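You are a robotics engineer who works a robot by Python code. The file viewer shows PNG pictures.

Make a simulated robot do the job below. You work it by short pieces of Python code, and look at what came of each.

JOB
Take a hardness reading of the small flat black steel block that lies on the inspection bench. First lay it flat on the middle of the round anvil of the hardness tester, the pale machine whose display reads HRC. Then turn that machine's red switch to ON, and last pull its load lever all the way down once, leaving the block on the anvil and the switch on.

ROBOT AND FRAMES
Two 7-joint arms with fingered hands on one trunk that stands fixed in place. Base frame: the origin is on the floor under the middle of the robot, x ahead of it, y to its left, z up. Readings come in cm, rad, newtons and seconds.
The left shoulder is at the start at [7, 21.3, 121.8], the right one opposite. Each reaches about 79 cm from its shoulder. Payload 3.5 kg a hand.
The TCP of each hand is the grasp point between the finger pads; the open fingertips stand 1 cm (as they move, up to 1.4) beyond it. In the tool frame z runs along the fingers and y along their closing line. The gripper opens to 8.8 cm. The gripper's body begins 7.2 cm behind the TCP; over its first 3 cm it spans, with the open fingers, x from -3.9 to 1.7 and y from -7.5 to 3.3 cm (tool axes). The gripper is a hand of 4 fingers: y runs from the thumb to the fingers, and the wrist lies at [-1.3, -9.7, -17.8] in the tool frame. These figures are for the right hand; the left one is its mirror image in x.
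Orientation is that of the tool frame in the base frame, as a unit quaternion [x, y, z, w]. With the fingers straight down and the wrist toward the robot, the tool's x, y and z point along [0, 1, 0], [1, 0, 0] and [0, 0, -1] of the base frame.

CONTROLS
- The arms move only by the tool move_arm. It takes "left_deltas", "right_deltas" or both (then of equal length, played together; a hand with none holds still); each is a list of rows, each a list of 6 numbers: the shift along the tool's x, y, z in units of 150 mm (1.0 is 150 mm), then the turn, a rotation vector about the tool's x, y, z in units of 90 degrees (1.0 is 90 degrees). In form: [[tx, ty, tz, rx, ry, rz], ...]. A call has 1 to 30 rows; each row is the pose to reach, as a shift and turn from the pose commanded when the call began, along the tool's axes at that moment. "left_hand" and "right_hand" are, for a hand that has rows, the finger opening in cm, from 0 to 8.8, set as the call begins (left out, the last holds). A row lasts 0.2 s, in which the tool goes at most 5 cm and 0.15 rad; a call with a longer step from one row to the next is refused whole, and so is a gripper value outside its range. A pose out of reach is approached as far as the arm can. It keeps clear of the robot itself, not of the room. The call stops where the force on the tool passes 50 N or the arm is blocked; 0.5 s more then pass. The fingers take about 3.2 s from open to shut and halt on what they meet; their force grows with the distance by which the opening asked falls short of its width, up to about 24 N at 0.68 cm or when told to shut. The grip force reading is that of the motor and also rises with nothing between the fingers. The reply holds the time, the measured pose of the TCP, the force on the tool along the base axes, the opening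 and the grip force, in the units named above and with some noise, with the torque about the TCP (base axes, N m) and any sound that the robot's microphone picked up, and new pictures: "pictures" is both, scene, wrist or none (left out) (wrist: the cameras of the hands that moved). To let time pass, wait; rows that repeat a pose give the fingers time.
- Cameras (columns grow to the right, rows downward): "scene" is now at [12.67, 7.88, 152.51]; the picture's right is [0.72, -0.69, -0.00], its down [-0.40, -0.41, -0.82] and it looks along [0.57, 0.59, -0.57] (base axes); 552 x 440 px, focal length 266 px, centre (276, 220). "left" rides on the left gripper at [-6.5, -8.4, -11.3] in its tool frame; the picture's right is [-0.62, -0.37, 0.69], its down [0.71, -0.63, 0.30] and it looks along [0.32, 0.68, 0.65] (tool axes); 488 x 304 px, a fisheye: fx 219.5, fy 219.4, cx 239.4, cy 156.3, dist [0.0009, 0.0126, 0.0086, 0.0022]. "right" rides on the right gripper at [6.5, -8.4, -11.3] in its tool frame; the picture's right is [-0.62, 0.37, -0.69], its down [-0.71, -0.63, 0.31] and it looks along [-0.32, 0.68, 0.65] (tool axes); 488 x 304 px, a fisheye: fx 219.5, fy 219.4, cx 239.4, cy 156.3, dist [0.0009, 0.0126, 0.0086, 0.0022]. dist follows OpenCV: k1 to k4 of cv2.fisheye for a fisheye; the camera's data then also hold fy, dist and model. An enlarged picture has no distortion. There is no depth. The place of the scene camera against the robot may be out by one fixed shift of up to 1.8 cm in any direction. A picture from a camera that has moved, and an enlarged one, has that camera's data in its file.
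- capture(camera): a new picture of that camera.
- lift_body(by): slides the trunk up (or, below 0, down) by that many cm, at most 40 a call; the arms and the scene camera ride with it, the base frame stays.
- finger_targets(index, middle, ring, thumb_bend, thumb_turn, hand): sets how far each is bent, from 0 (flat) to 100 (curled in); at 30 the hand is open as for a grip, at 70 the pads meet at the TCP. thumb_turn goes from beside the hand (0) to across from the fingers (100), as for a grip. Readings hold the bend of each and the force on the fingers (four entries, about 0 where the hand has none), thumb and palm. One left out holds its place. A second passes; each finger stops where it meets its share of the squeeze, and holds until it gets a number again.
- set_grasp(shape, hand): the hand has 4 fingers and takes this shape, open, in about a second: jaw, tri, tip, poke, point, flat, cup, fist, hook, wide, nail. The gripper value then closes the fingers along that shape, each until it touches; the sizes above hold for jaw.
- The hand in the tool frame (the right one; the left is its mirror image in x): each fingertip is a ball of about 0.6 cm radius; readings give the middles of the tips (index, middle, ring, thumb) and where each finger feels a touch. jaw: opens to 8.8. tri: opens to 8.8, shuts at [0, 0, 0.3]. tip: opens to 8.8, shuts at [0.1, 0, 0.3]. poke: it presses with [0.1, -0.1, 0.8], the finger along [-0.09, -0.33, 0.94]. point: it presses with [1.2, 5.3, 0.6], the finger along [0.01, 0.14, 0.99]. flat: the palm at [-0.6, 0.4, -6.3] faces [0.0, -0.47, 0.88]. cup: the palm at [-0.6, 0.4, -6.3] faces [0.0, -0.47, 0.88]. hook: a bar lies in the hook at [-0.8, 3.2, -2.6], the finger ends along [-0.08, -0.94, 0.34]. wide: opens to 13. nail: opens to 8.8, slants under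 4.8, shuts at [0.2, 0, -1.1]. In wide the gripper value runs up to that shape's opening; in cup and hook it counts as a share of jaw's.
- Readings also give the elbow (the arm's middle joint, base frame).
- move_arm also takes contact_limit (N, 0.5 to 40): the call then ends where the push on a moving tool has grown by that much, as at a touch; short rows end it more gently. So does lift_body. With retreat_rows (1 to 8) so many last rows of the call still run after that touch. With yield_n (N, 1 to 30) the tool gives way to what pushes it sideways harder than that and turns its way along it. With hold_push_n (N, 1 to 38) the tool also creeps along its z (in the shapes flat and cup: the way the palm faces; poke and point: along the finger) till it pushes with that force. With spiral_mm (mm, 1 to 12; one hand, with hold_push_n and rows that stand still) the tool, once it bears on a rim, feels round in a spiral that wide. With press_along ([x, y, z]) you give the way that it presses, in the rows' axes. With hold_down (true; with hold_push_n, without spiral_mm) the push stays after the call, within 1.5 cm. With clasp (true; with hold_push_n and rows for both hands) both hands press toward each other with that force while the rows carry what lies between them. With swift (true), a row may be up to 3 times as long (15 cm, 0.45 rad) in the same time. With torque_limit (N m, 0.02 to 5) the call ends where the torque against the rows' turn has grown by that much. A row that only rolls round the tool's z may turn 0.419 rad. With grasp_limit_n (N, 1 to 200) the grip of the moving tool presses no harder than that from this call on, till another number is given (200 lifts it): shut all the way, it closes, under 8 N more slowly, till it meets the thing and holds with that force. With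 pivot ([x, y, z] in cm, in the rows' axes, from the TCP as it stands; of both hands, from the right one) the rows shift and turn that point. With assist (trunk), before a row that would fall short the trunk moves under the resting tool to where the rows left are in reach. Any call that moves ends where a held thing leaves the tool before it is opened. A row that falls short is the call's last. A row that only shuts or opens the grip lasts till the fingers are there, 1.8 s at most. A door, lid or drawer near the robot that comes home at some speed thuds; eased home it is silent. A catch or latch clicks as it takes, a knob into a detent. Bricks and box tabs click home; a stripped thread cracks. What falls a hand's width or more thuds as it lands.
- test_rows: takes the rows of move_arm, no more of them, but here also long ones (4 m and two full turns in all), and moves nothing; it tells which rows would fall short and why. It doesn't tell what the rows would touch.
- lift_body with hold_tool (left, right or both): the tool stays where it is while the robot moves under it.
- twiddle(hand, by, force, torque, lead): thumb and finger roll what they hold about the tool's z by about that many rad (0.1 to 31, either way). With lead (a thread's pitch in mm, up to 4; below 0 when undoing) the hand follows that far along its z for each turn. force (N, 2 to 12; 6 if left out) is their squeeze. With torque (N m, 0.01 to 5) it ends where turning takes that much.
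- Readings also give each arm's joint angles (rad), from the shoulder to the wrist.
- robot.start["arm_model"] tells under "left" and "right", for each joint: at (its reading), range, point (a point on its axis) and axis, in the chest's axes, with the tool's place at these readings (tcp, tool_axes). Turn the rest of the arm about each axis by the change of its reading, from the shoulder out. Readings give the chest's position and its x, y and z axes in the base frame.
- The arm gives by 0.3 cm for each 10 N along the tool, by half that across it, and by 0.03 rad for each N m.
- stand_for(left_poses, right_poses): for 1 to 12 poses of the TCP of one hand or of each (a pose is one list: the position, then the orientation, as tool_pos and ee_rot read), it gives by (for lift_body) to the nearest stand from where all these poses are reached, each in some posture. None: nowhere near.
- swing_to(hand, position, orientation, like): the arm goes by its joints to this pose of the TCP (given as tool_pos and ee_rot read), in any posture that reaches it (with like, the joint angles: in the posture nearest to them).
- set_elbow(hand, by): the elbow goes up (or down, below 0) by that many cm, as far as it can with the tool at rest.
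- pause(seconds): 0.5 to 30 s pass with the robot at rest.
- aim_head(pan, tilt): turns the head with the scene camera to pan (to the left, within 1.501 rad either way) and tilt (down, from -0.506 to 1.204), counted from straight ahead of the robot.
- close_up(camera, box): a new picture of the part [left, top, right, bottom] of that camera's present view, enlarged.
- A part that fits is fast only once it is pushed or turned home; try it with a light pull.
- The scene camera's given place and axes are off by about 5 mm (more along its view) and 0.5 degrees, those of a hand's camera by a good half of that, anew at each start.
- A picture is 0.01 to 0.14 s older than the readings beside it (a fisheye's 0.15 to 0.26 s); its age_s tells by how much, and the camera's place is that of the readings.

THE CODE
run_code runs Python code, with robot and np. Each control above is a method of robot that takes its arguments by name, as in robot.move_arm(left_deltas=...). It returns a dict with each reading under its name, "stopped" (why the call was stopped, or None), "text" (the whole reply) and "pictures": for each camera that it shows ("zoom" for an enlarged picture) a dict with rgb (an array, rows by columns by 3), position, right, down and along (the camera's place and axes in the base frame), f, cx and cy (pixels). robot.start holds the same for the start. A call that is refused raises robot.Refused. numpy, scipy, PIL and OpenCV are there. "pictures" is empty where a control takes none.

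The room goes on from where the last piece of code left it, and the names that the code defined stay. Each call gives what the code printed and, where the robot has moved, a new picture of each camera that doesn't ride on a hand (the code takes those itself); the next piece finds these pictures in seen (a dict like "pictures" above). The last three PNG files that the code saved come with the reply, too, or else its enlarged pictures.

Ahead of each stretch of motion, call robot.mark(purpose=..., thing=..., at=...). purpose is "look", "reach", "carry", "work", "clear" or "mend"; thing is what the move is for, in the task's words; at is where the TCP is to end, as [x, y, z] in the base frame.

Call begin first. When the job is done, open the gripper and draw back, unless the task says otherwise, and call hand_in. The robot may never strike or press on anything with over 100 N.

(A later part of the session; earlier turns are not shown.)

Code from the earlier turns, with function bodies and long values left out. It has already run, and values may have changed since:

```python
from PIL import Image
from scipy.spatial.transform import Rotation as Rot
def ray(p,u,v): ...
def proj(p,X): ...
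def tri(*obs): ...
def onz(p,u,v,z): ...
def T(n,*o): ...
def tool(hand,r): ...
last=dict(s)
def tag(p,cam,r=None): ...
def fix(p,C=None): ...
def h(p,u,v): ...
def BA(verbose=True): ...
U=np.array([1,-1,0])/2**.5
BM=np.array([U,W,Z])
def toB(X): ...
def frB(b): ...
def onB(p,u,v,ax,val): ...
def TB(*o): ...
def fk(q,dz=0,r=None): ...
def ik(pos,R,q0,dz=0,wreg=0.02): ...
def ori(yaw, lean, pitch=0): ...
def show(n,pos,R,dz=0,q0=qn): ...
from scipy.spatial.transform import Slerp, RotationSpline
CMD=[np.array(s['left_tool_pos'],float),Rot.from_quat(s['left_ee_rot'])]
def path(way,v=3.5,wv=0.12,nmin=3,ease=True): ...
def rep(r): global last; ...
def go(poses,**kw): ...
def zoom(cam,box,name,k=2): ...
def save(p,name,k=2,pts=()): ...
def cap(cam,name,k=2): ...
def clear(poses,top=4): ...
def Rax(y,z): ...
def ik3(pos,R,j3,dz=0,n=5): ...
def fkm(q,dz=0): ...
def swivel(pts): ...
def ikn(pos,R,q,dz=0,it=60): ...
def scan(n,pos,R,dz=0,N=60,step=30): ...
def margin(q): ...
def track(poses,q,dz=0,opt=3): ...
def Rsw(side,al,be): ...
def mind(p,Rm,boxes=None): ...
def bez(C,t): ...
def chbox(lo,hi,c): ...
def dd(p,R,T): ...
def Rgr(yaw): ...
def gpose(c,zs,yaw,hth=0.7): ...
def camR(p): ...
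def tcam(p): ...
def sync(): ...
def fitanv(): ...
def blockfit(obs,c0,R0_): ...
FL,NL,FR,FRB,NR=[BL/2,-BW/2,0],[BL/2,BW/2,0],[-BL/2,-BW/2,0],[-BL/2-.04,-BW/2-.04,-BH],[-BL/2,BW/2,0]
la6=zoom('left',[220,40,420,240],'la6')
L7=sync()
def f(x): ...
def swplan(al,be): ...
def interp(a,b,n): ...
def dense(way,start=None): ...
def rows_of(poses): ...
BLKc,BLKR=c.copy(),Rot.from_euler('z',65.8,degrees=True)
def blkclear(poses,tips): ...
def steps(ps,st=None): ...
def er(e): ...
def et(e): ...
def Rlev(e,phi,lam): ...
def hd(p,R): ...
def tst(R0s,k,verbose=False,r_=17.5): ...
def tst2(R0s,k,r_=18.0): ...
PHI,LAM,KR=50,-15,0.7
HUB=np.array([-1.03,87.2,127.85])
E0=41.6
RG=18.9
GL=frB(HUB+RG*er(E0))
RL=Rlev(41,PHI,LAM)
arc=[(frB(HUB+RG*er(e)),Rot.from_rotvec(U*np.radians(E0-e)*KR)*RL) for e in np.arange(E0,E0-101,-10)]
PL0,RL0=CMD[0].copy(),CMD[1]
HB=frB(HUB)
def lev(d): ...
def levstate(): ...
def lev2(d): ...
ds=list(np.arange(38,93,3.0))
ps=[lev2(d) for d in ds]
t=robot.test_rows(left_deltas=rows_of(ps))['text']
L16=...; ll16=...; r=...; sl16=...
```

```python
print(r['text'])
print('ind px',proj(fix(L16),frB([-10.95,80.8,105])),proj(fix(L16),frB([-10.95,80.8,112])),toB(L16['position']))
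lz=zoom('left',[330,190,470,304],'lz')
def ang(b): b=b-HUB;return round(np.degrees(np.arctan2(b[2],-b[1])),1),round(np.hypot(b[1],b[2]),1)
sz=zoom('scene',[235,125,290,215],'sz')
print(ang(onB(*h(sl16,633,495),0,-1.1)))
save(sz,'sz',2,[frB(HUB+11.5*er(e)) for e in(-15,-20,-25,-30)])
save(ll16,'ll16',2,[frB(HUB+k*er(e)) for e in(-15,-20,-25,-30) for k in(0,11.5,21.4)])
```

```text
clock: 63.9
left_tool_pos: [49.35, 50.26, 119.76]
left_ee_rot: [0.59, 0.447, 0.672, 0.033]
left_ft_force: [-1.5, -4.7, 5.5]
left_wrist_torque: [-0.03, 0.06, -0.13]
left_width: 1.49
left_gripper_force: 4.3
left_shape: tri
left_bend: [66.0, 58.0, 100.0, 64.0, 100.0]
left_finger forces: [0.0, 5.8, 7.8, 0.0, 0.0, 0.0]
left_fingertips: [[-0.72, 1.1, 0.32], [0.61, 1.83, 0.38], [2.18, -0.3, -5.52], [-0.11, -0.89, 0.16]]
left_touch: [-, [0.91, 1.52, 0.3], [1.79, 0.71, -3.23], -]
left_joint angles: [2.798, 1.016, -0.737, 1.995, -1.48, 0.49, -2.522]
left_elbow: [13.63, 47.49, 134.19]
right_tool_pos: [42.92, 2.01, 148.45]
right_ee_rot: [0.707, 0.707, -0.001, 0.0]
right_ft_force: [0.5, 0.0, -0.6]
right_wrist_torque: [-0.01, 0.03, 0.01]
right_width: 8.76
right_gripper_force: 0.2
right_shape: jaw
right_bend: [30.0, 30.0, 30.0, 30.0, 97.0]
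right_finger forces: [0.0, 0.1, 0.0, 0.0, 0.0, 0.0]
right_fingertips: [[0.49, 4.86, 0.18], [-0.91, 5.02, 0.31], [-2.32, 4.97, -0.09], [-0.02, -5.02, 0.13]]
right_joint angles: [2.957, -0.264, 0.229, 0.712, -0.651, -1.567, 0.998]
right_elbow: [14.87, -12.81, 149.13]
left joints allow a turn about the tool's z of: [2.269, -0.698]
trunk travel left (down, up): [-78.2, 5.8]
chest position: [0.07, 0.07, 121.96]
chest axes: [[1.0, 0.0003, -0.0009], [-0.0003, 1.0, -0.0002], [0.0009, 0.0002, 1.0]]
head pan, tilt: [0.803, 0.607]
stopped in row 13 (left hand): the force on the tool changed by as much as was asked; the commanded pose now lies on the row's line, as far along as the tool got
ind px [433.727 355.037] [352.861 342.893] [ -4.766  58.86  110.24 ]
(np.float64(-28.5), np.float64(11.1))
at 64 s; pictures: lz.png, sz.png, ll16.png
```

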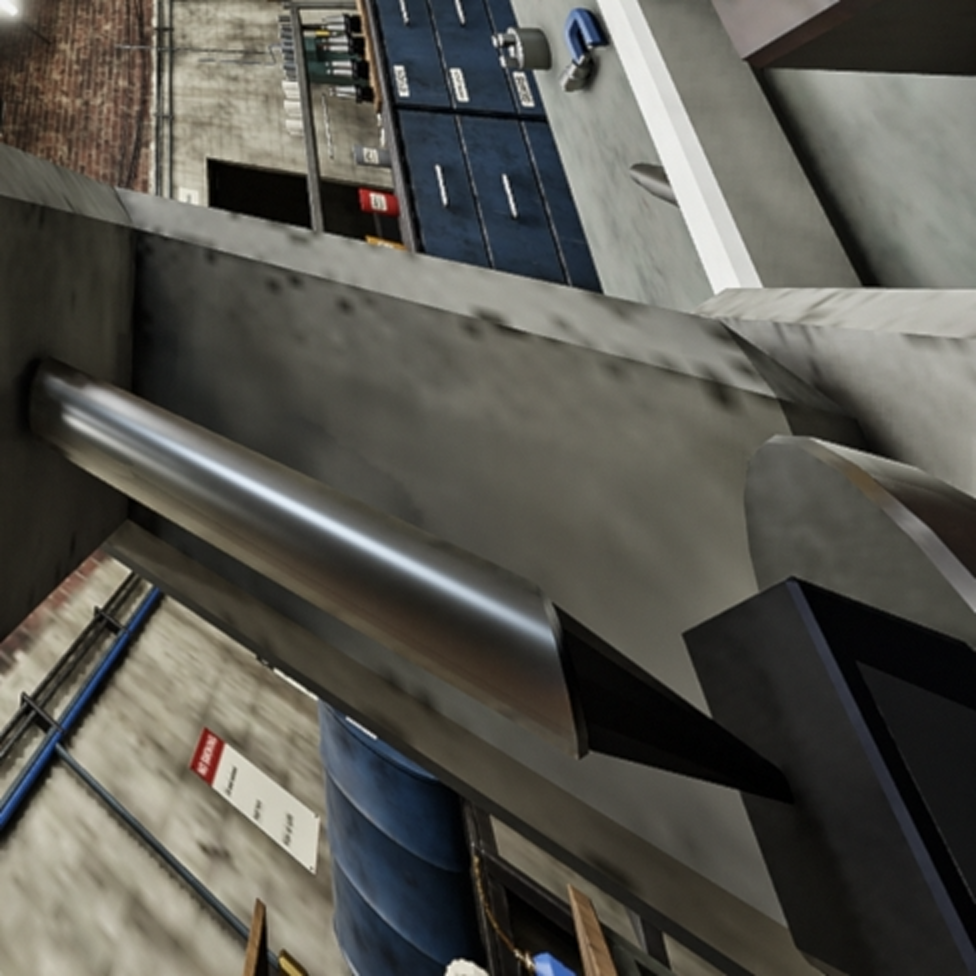

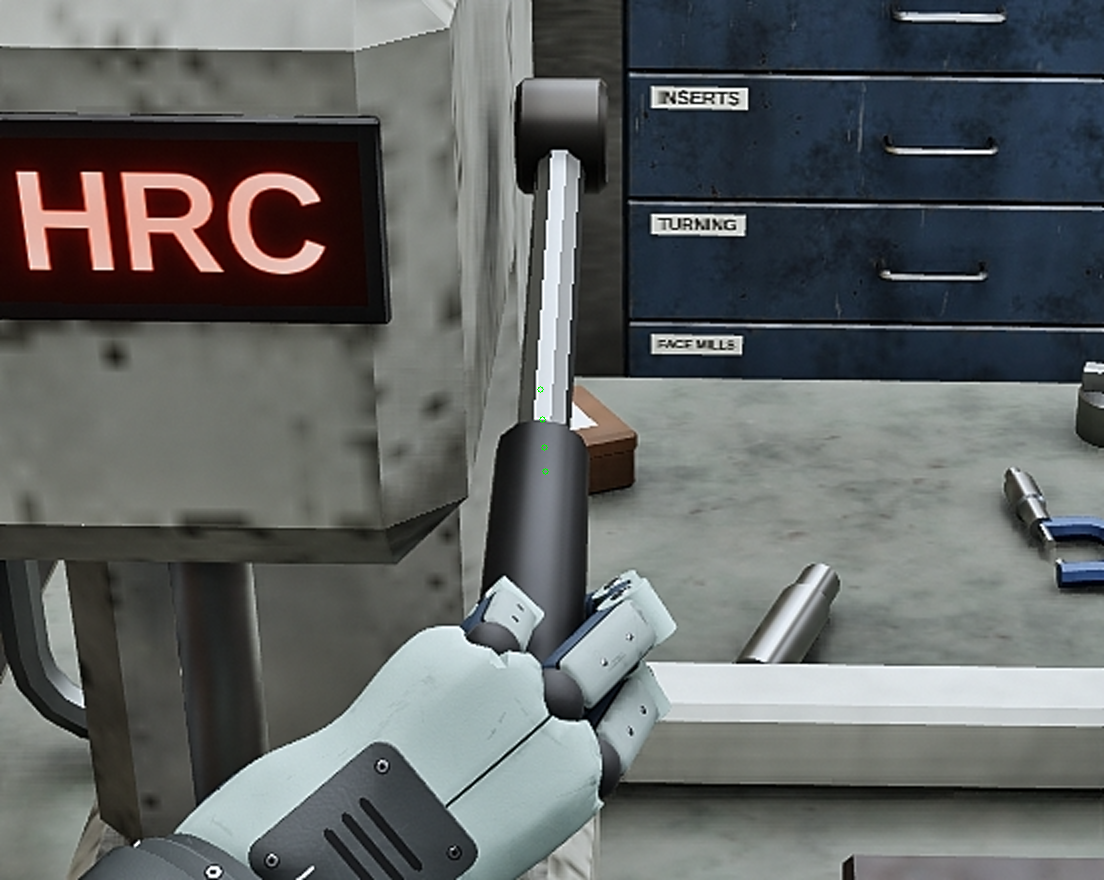

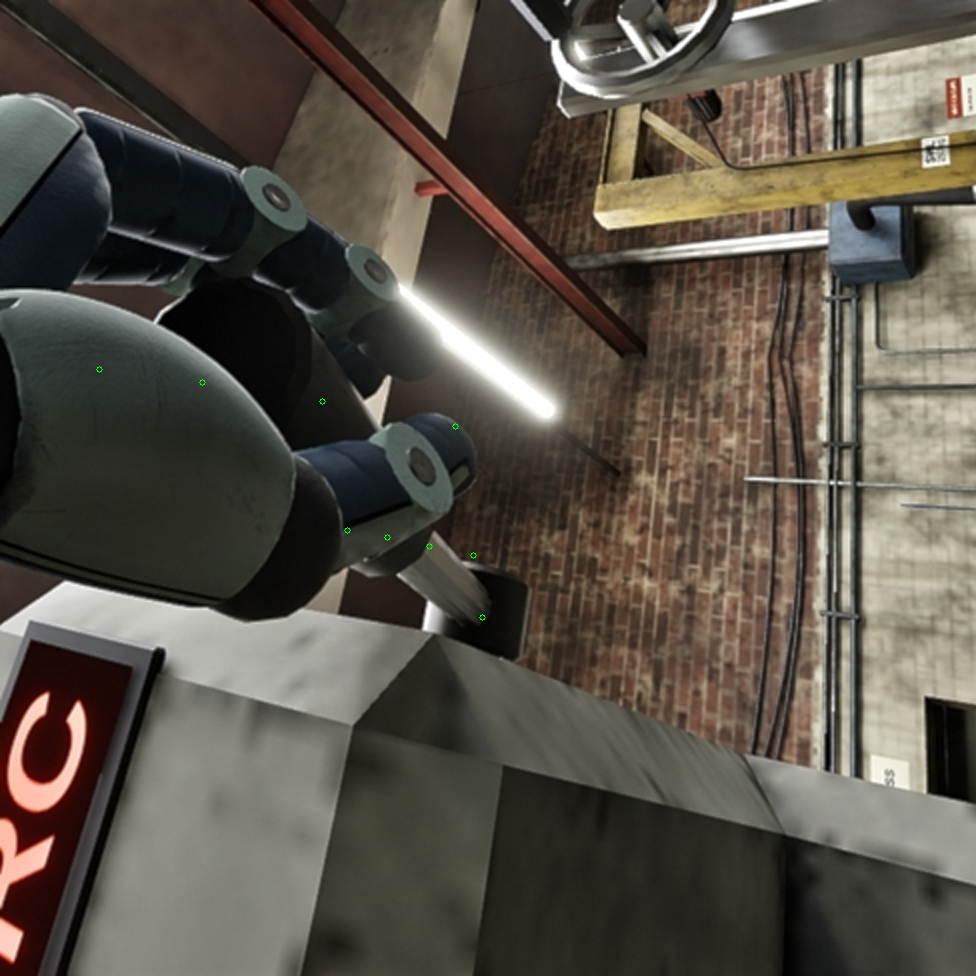

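```python
im=lz['rgb'][280:460,300:480].astype(float);im=(255*(im/255)**0.45).astype('uint8')
Image.fromarray(im).resize((900,900),Image.BICUBIC).save('tipz.png')
print('tip',onB(*h(lz,790,790),1,80.75),'cone base',onB(*h(lz,563,678),1,80.75))
print('cone base at rest',TB(h(la6,224,52),h(L7,354,128)),onB(*h(la6,222,55),1,80.75))
bcorn=[BLKc+BLKR.apply(m) for m in(FL,FR,NL)]
print([ (proj(fix(lz),X)*2).round() for X in bcorn+[BLKc]])
print('blk corners z',onB(*h(lz,682,634),1,toB(bcorn[0])[1]),onB(*h(lz,790,578),1,toB(bcorn[1])[1]),onB(*h(lz,795,945),1,toB(bcorn[2])[1]))
a,b=CMD
print('cap',ang(onB(*h(ll16,232,355),0,-1.0)))
o,dv=ray(fix(ll16),232/2,355/2);ts=np.linspace(5,25,400);X=np.array([toB(o+dv*t) for t in ts]);i=np.argmin(np.abs(np.hypot(X[:,1]-HUB[1],X[:,2]-HUB[2])-21.4));print(X[i],ang(X[i]))
eN=ang(X[i])[0]
for k in(21.4,19,17):print(k,b.inv().apply(frB(HUB+[X[i][0]-HUB[0],0,0]+k*er(eN))-a))
print('et,er,u in tool',b.inv().apply(frB(et(eN))),b.inv().apply(frB(er(eN))),b.inv().apply(U))
for n,t in (('ring touch',[1.79,0.71,-3.23]),('mid touch',[0.91,1.52,0.3]),('ring tip',[2.18,-.3,-5.52]),('thumb',[-0.11,-0.89,0.16]),('index',[-0.72,1.1,0.32]),('mid',[0.61,1.83,0.38])):
    v=toB(a+b.apply(t))-HUB;print(n,'u',round(v[0],2),'r',round(v@er(eN),2),'t',round(v@et(eN),2))
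rz=zoom('right',[0,20,50,100],'rz')
```

```text
tip [-10.677  80.75  104.93 ] cone base [-10.82   80.75  107.505]
cone base at rest (array([-10.899,  80.68 , 115.38 ]), [0.12, 0.12]) [-10.944  80.75  115.46 ]
[array([673., 643.]), array([779., 596.]), array([787., 973.]), array([783., 796.])]
blk corners z [-10.098  85.028 104.883] [ -7.204  77.587 104.878] [-13.592  83.625 104.859]
cap (np.float64(-22.7), np.float64(22.7))
[ -0.559  67.217 120.237] (np.float64(-20.9), np.float64(21.4))
21.4 [ 0.097  0.518 -3.309]
19 [ 1.177  0.883 -1.197]
17 [2.077 1.188 0.563]
et,er,u in tool [ 0.644  0.627 -0.438] [-0.45  -0.152 -0.88 ] [-0.618  0.764  0.184]
ring touch u -0.41 r 20.54 t 1.18
mid touch u 1.4 r 17.71 t -0.43
ring tip u -1.85 r 22.53 t 1.8
thumb u 0.16 r 18.66 t -2.53
index u 2.09 r 18.49 t -1.75
mid u 1.83 r 17.72 t -0.46
at 64 s; pictures: tipz.png, rz.png
```

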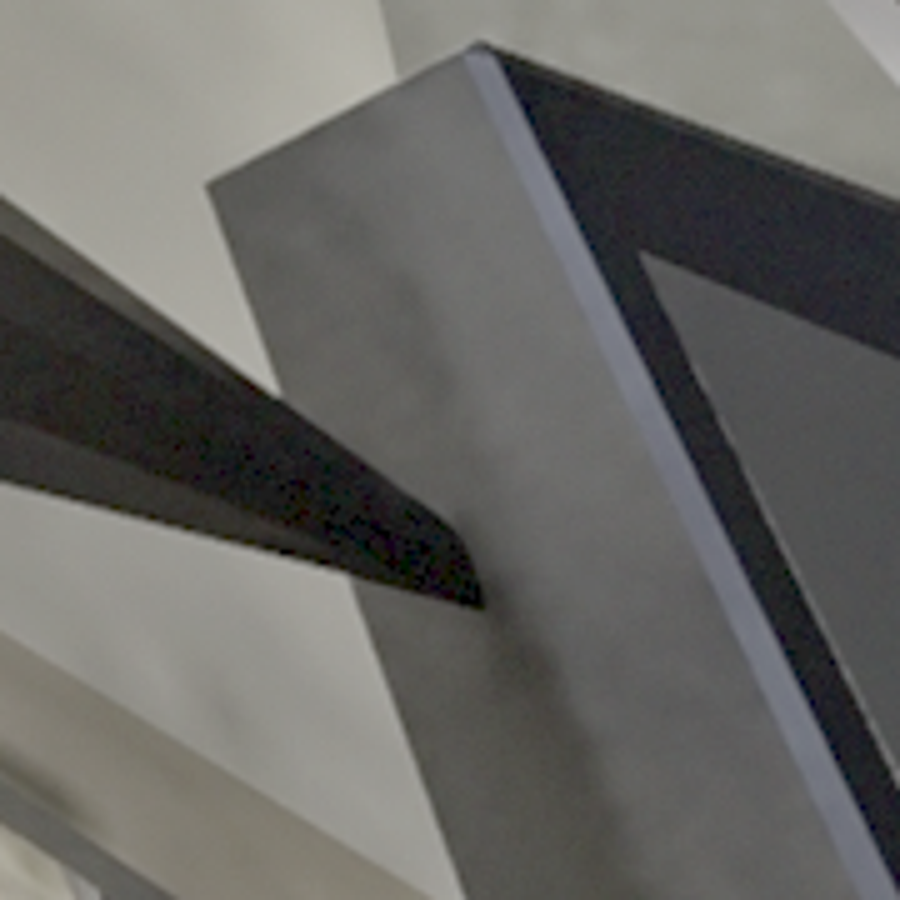

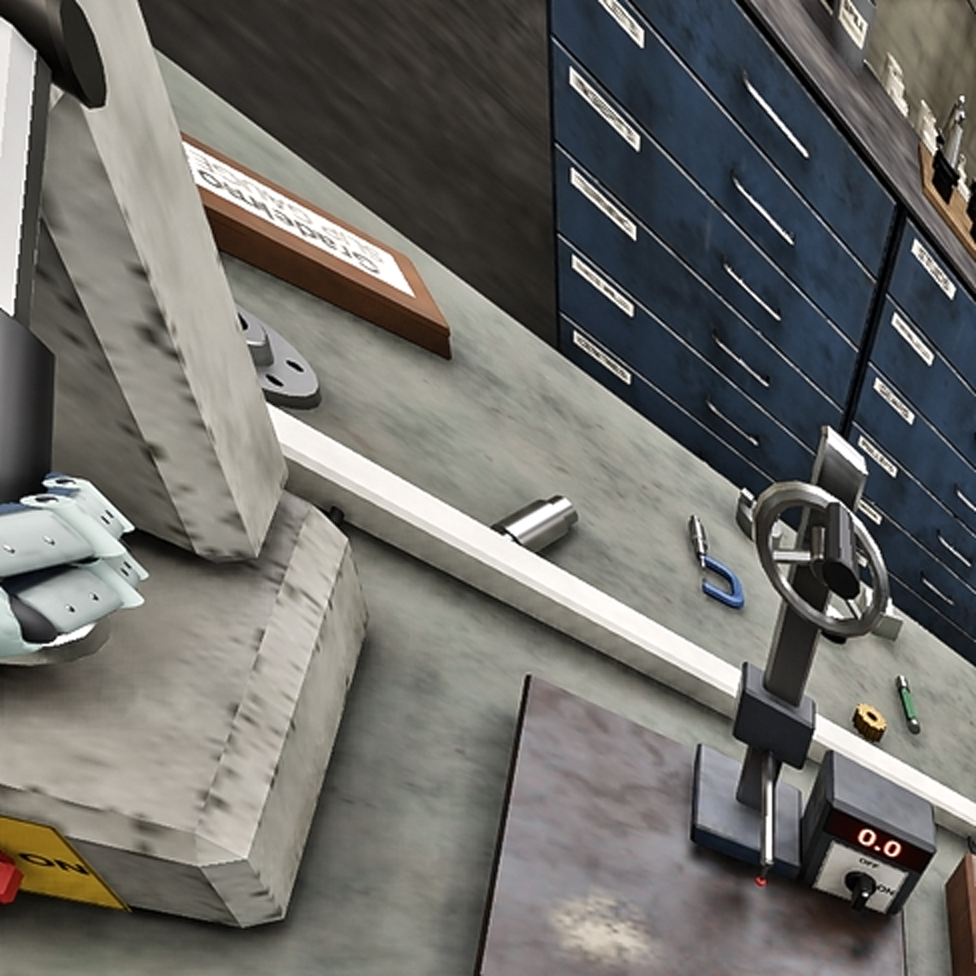

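```python
p0,R0_=CMD
dv=frB(-0.8*et(-22)-0.25*er(-22))
robot.mark(purpose='work',thing='load lever',at=[float(a) for a in p0+dv])
r=go([(p0+dv*k,R0_) for k in(0.3,0.6,0.85,1,1,1,1,1)],pictures='wrist')
L17=sync();d=levstate()
ll17=zoom('left',[170,110,350,290],'ll17')
lz17=zoom('left',[330,190,470,304],'lz17')
sl17=zoom('scene',[180,70,310,250],'sl17')
```

```text
t 66.0 stopped None 
 tcpB [ -0.566  70.598 119.43 ] F_B [-6.647 -8.202 12.4  ] T_B [-0.346  0.134 -0.88 ] width 1.71 grip 0.0 
 ff [0.1, 27.9, 38.8, 0.1, 0.0, 0.0] bend [62.0, 57.0, 95.0, 62.0, 100.0] tips [[-0.75, 1.42, 0.32], [0.82, 2.0, 0.46], [2.11, -0.64, -4.74], [-0.01, -1.37, 0.19]] 
 q [2.84, 1.077, -0.726, 1.969, -1.421, 0.438, -2.517] elbowB [-24.784  42.999 132.83 ] chest [-0.27, 0.08, 121.92]
  left_mean force [-10.56, -3.47, 10.13]
  left_touch [None, [0.89, 1.79, 0.46], [1.78, 0.62, -2.94], None]
  right_mean force [-0.11, 0.25, 0.13]
  left joints allow a turn about the tool's z of [2.443, -0.698]
 err [-0.279 -0.403  0.583] 1.2
 cam tcp B [ -0.56   70.534 119.251] minus cmd [-0.274 -0.466  0.403]
 pulled 68.8 elev -27.3 r 18.75 F tang 14.8 rad 1.6 side -6.6
at 66 s; pictures: scene, ll17.png, lz17.png, sl17.png
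```

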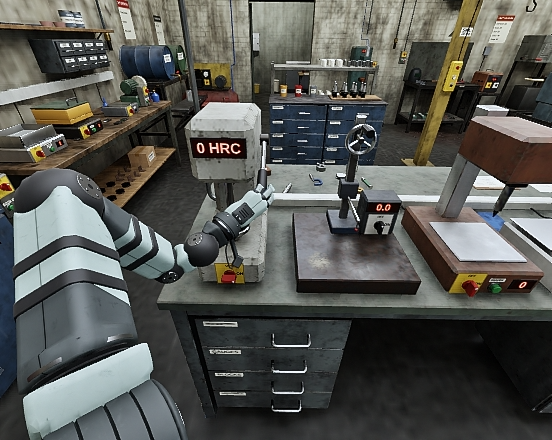

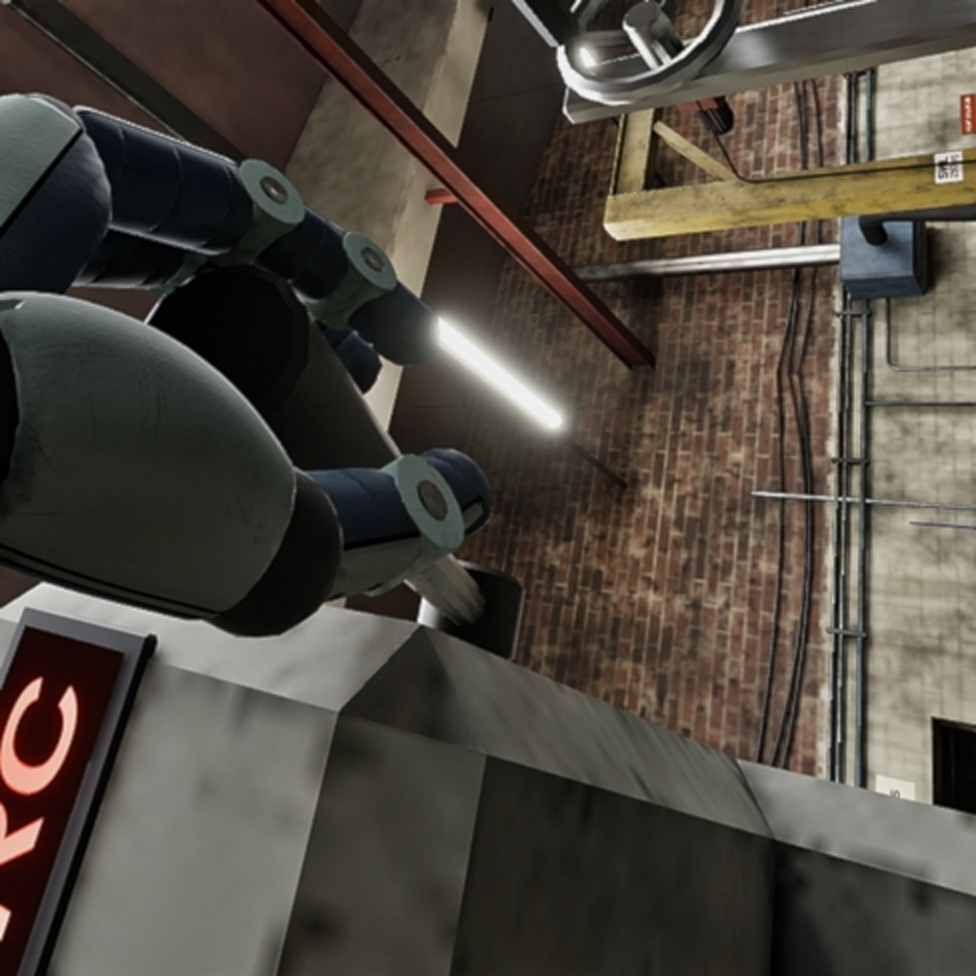

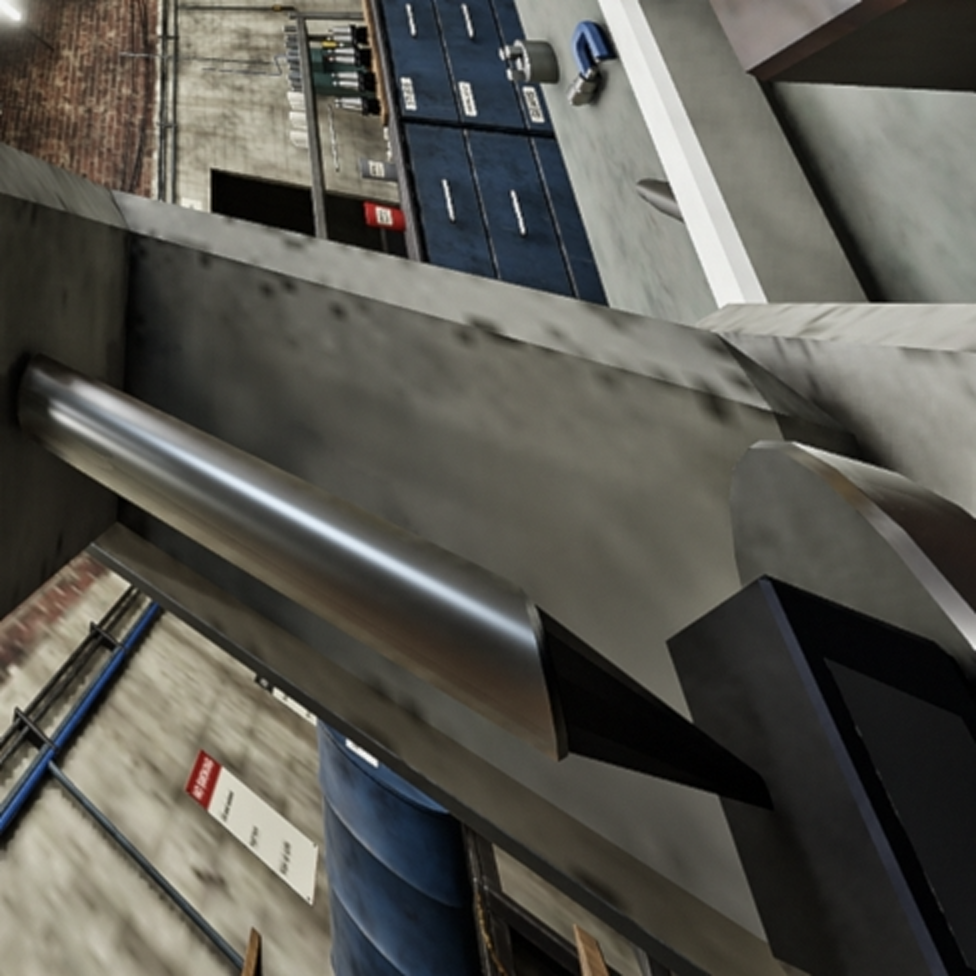

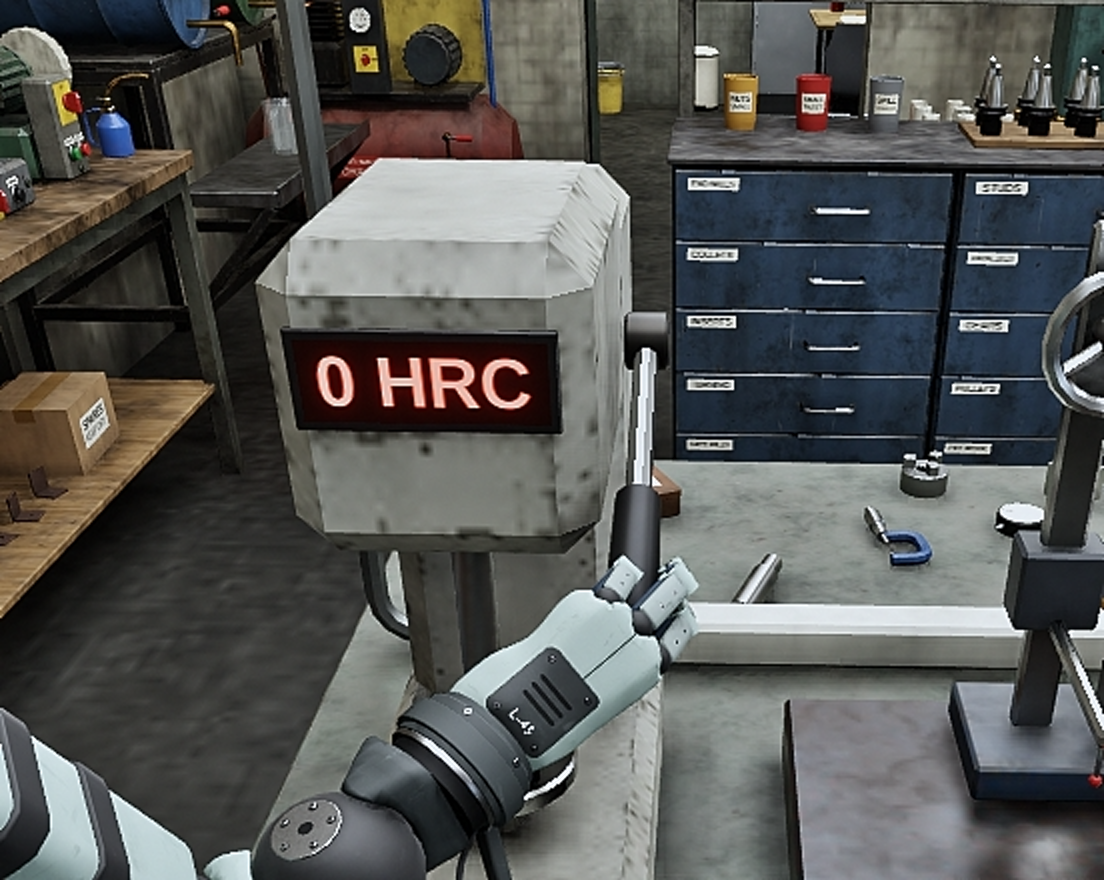

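```python
PB,RB=p0.copy(),R0_
CMD[0],CMD[1]=p0+dv,R0_
RC=np.array([1.79,0.71,-3.23]);C0=PB+RB.apply(RC)+frB(-0.15*er(-21))
def up(d,k=0.85):
    Cn=HB+Rot.from_rotvec(-U*np.radians(d)).apply(C0-HB);R=Rot.from_rotvec(-U*np.radians(d)*k)*RB
    return (Cn-R.apply(RC),R)
for k in(1,0.85,0.7):
    ps=[up(d,k) for d in np.linspace(0,64,14)];ps.append((ps[-1][0]+frB(er(E0))*5,ps[-1][1]))
    print(k,robot.test_rows(left_deltas=rows_of(ps))['text'].split('\n')[0],min(hd(*a) for a in ps))
robot.mark(purpose='work',thing='load lever',at=[float(a) for a in up(63)[0]])
r=go([up(0),up(2.5),up(4.5)],pictures='wrist')
keep=list(CMD)
L18=sync();d=levstate();CMD[:]=keep
ll18=zoom('left',[170,110,350,290],'ll18')
lz18=zoom('left',[330,190,470,304],'lz18')
```

```text
1 every row is in reach 4.408845226949418
0.85 every row is in reach 3.8846878063051693
0.7 every row is in reach 3.419671017065746
t 67.1 stopped None 
 tcpB [ -0.361  69.926 120.92 ] F_B [ 0.141 -1.98   4.7  ] T_B [-0.46   0.134 -0.87 ] width 1.59 grip 0.0 
 ff [0.0, 34.1, 35.5, 0.1, 0.1, 0.0] bend [62.0, 61.0, 95.0, 62.0, 100.0] tips [[-0.75, 1.42, 0.32], [0.65, 1.43, 0.44], [2.11, -0.64, -4.74], [-0.01, -1.37, 0.19]] 
 q [2.915, 0.929, -0.82, 2.051, -1.381, 0.497, -2.374] elbowB [-23.957  41.677 137.2  ] chest [0.13, 0.09, 121.97]
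  left_touch [None, [0.84, 1.41, 0.25], [1.78, 0.51, -2.92], None]
  left joints allow a turn about the tool's z of [2.269, -0.698]
 err [-0.074 -0.11   0.011] 1.39
 cam tcp B [ -0.301  69.939 120.881] minus cmd [-0.015 -0.097 -0.027]
 pulled 63.5 elev -22.0 r 18.61 F tang 5.1 rad 0.1 side 0.1
at 67 s; pictures: scene, ll18.png, lz18.png
```

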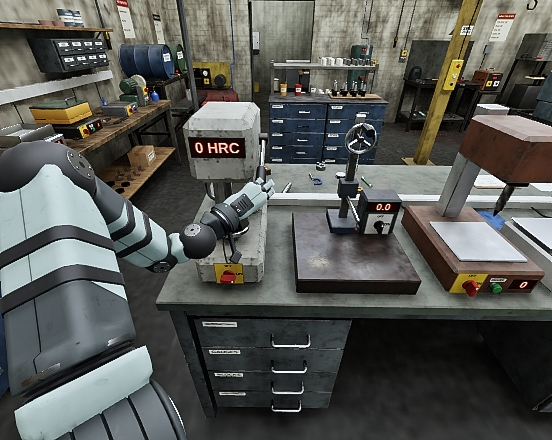

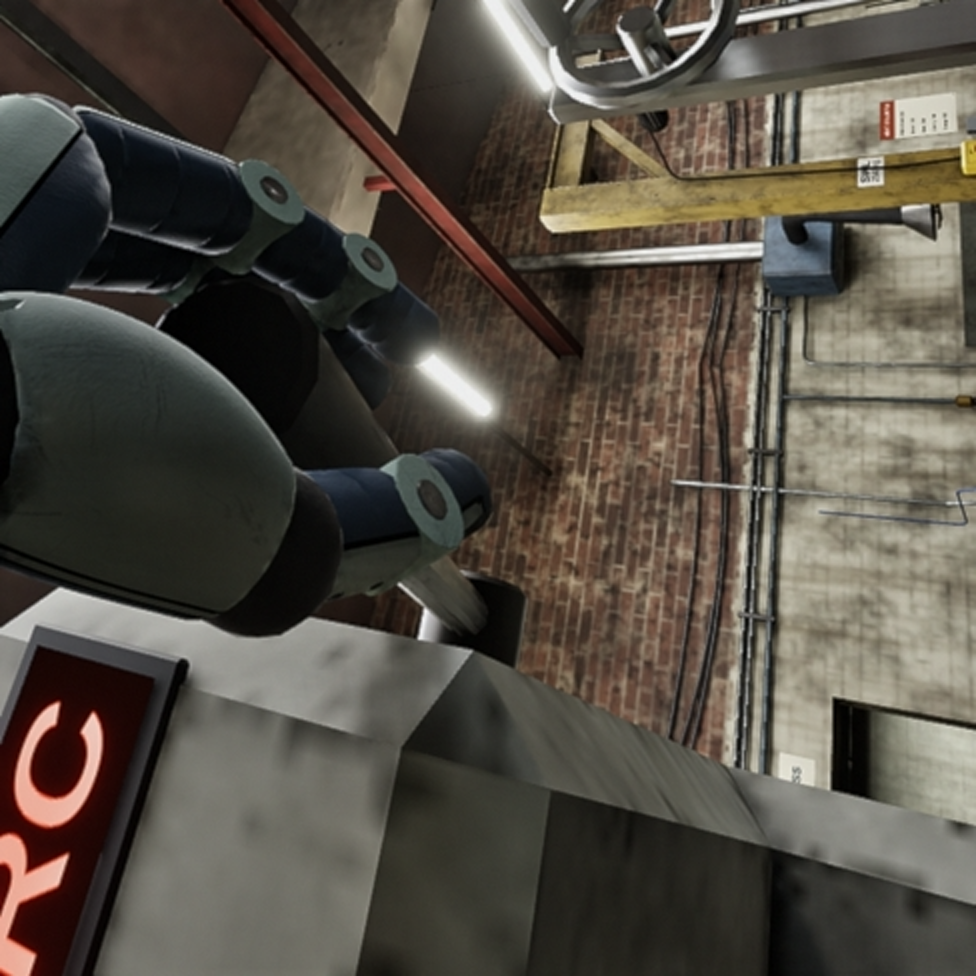

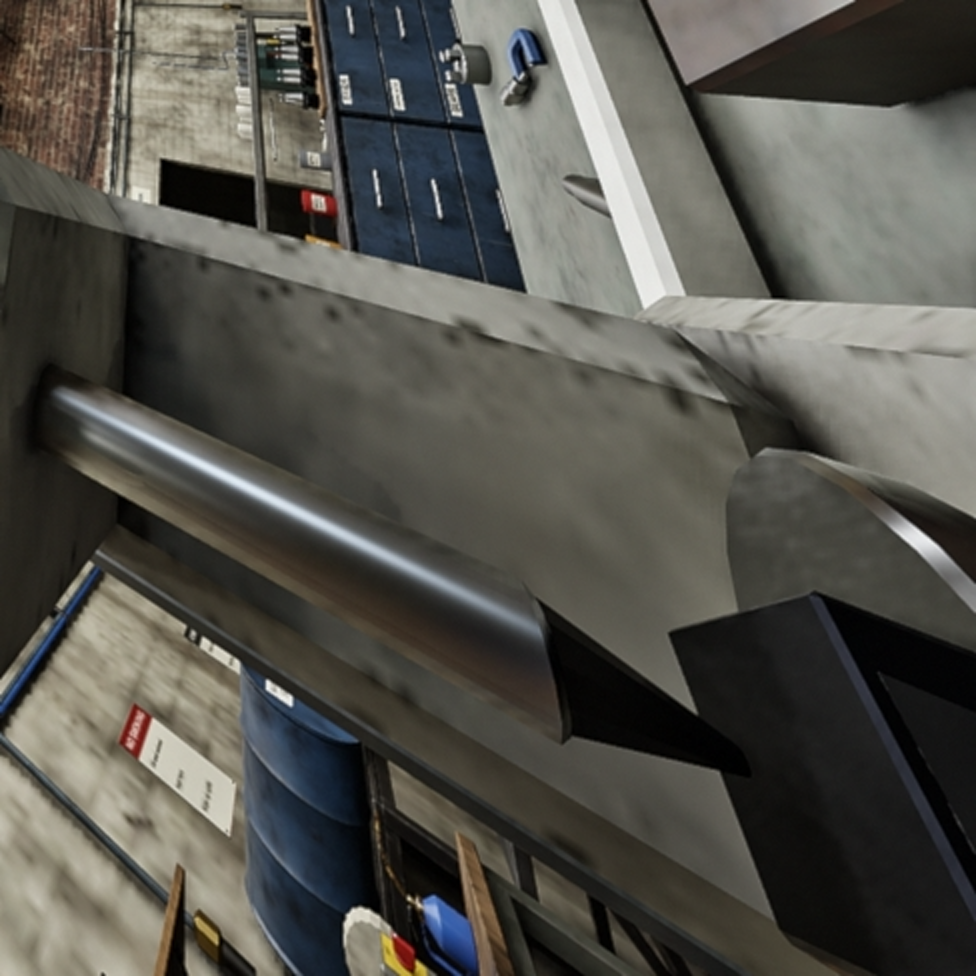

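```python
ds=[7,11,16,22,28,34,40,46,51,55,58.5,61,63,64.5]
ps=[up(d,0.95) for d in ds];steps(ps)
r=go(ps,left_hand=2.4,pictures='wrist')
keep=list(CMD)
L19=sync();d=levstate()
ll19=zoom('left',[170,110,350,290],'ll19')
sl19=zoom('scene',[170,45,310,250],'sl19')
```

```text
max step 1.9452065761000519 0.09948376736367683
t 70.4 stopped None 
 tcpB [ -0.219  72.966 139.19 ] F_B [ 5.233 -1.697  1.2  ] T_B [ 0.021  0.021 -0.08 ] width 2.32 grip 0.0 
 ff [0.1, 5.2, 0.0, 0.1, 0.0, 0.1] bend [59.0, 62.0, 95.0, 59.0, 100.0] tips [[-0.68, 1.86, 0.27], [0.74, 1.6, 0.24], [2.09, -0.61, -4.6], [-0.03, -1.93, 0.23]] 
 q [2.789, 0.344, -1.091, 0.967, -1.187, -0.422, -0.012] elbowB [-11.469  36.331 146.64 ] chest [0.39, 0.11, 121.88]
  left_touch [None, [0.94, 1.23, 0.16], None, None]
  left joints allow a turn about the tool's z of [0.175, -2.443]
 err [ 0.067  0.203 -0.029] 0.26
 cam tcp B [ -0.067  72.88  139.002] minus cmd [ 0.219  0.116 -0.217]
 pulled 3.6 elev 37.9 r 18.15 F tang -0.1 rad 2.1 side 5.2
at 70 s; pictures: scene, ll19.png, sl19.png
```

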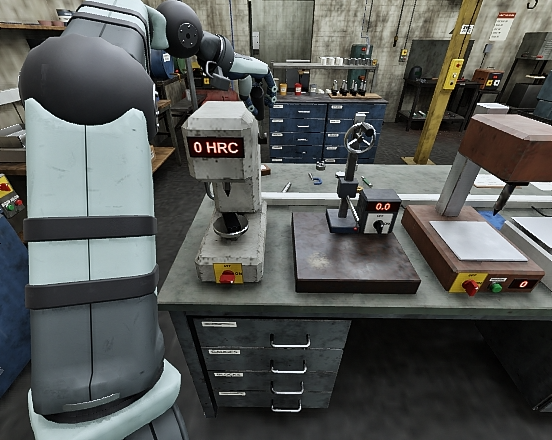

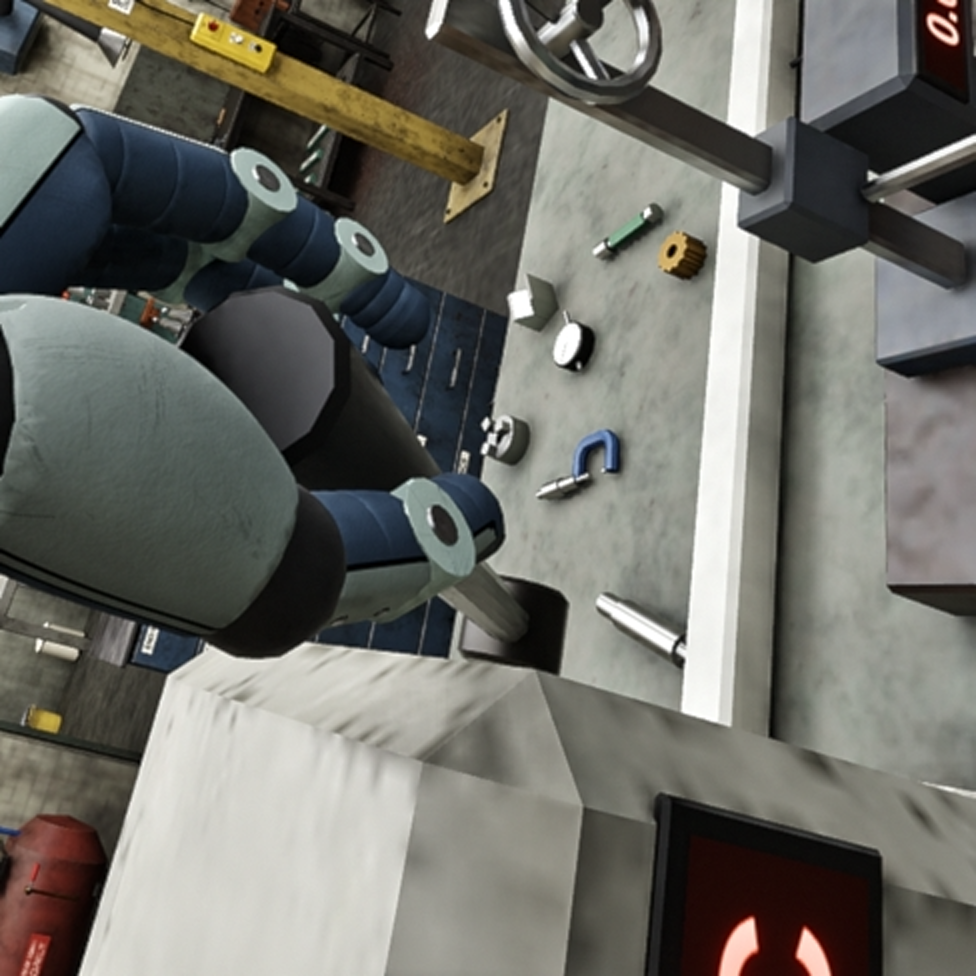

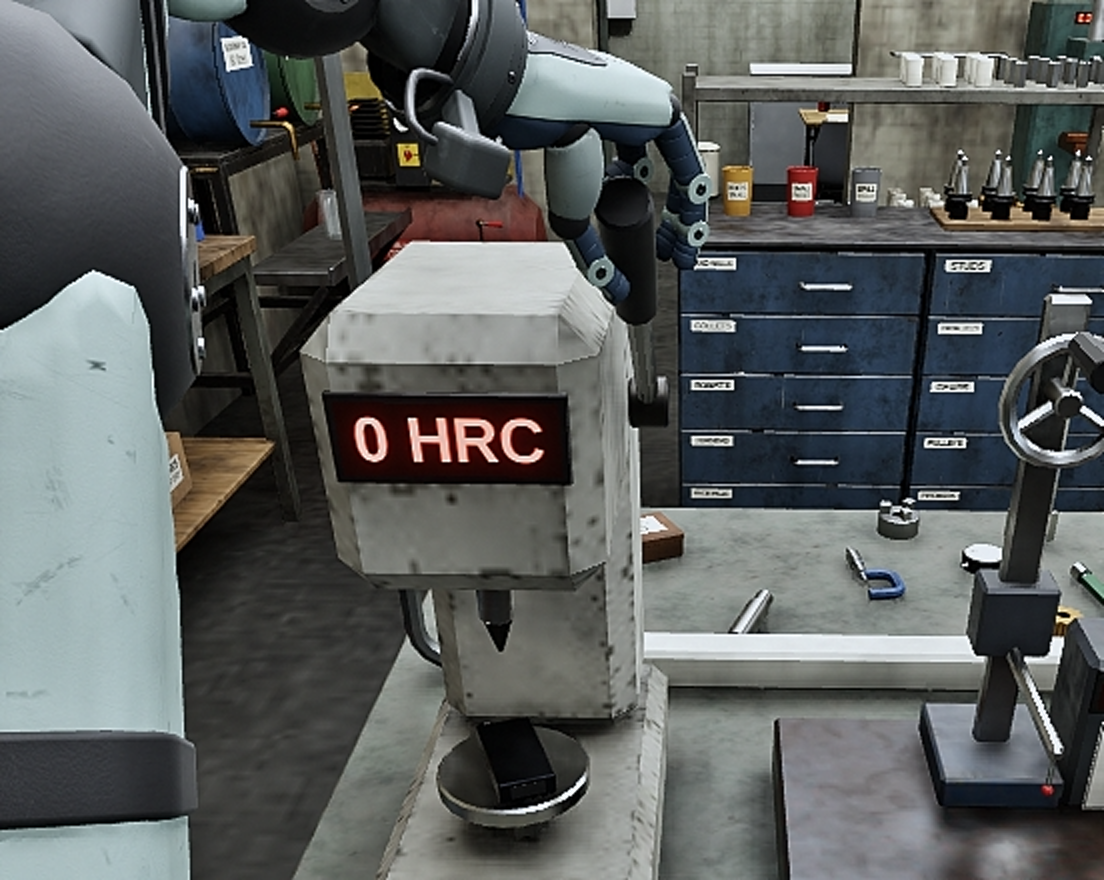

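```python
p0,R0_=CMD
opts=[(frB([-1,60,146]),Rlev(30,50,-5)),(frB([-2,60,145]),Rlev(25,55,0)),(frB([-1,62,146]),Rlev(35,50,-10))]
for pe,Re in opts:
    sl_=Slerp([0,1],Rot.concatenate([R0_,Re]))
    ps=[(p0+frB([0.2,0,0]),R0_)]+path([(p0+frB(er(E0))*4.2,sl_(0.25)),(pe,Re)],v=2.0,wv=0.09)
    t=robot.test_rows(left_deltas=rows_of(ps))['text'].split('\n')[0]
    tips=np.array([[-.7,3.1,.3],[.75,3.1,.3],[0,-3.1,.25],[2.1,0.5,-3.8]]);dl=[]
    for p,R in ps:
        X=(p+R.apply(tips))@BM.T-HUB;k=X@er(E0);rad=np.linalg.norm(X-np.outer(k,er(E0)),axis=1)
        dl.append(round(float((np.hypot(np.maximum(0,rad-1.35),np.maximum(0,k-21.4))-0.65).min()),1))
    print(t,dl)
    if t.startswith('every row') and min(dl[3:])>0.3: break
else: ps=None
if ps:
    robot.mark(purpose='clear',thing='load lever',at=[float(a) for a in pe])
    r=go(ps,left_hand=7.0,pictures='wrist')
    L20=sync()
    f1=zoom('scene',[170,45,310,300],'f1')
    f2=zoom('scene',[190,200,280,300],'f2')
    cs=[onB(*h(f2,*a),2,104.95) for a in((0,0),)]
```

```text
every row is in reach [0.2, 0.2, 0.8, 1.2, 1.7, 3.2, 4.9, 6.8, 8.7, 10.1, 10.6]
t 73.1 stopped None 
 tcpB [ -1.492  60.281 146.22 ] F_B [ 0.071 -0.495 -0.2  ] T_B [-0.035 -0.007 -0.01 ] width 7.03 grip 0.0 
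 ff [0.0, 0.0, 0.0, 0.0, 0.0, 0.1] bend [38.0, 38.0, 95.0, 38.0, 98.0] tips [[-0.7, 4.14, 0.35], [0.72, 4.09, 0.35], [2.09, -0.61, -4.6], [0.02, -4.17, 0.33]] 
 q [2.93, -0.344, -1.491, 1.878, -1.236, 0.11, -0.572] elbowB [ -0.707  19.332 150.02 ] chest [0.23, 0.17, 121.96]
  left joints allow a turn about the tool's z of [0.524, 0.0]
 err [-0.492  0.281  0.22 ] 0.25
 cam tcp B [ -1.493  60.325 146.024] minus cmd [-0.493  0.325  0.024]
at 73 s; pictures: scene, f1.png, f2.png
```

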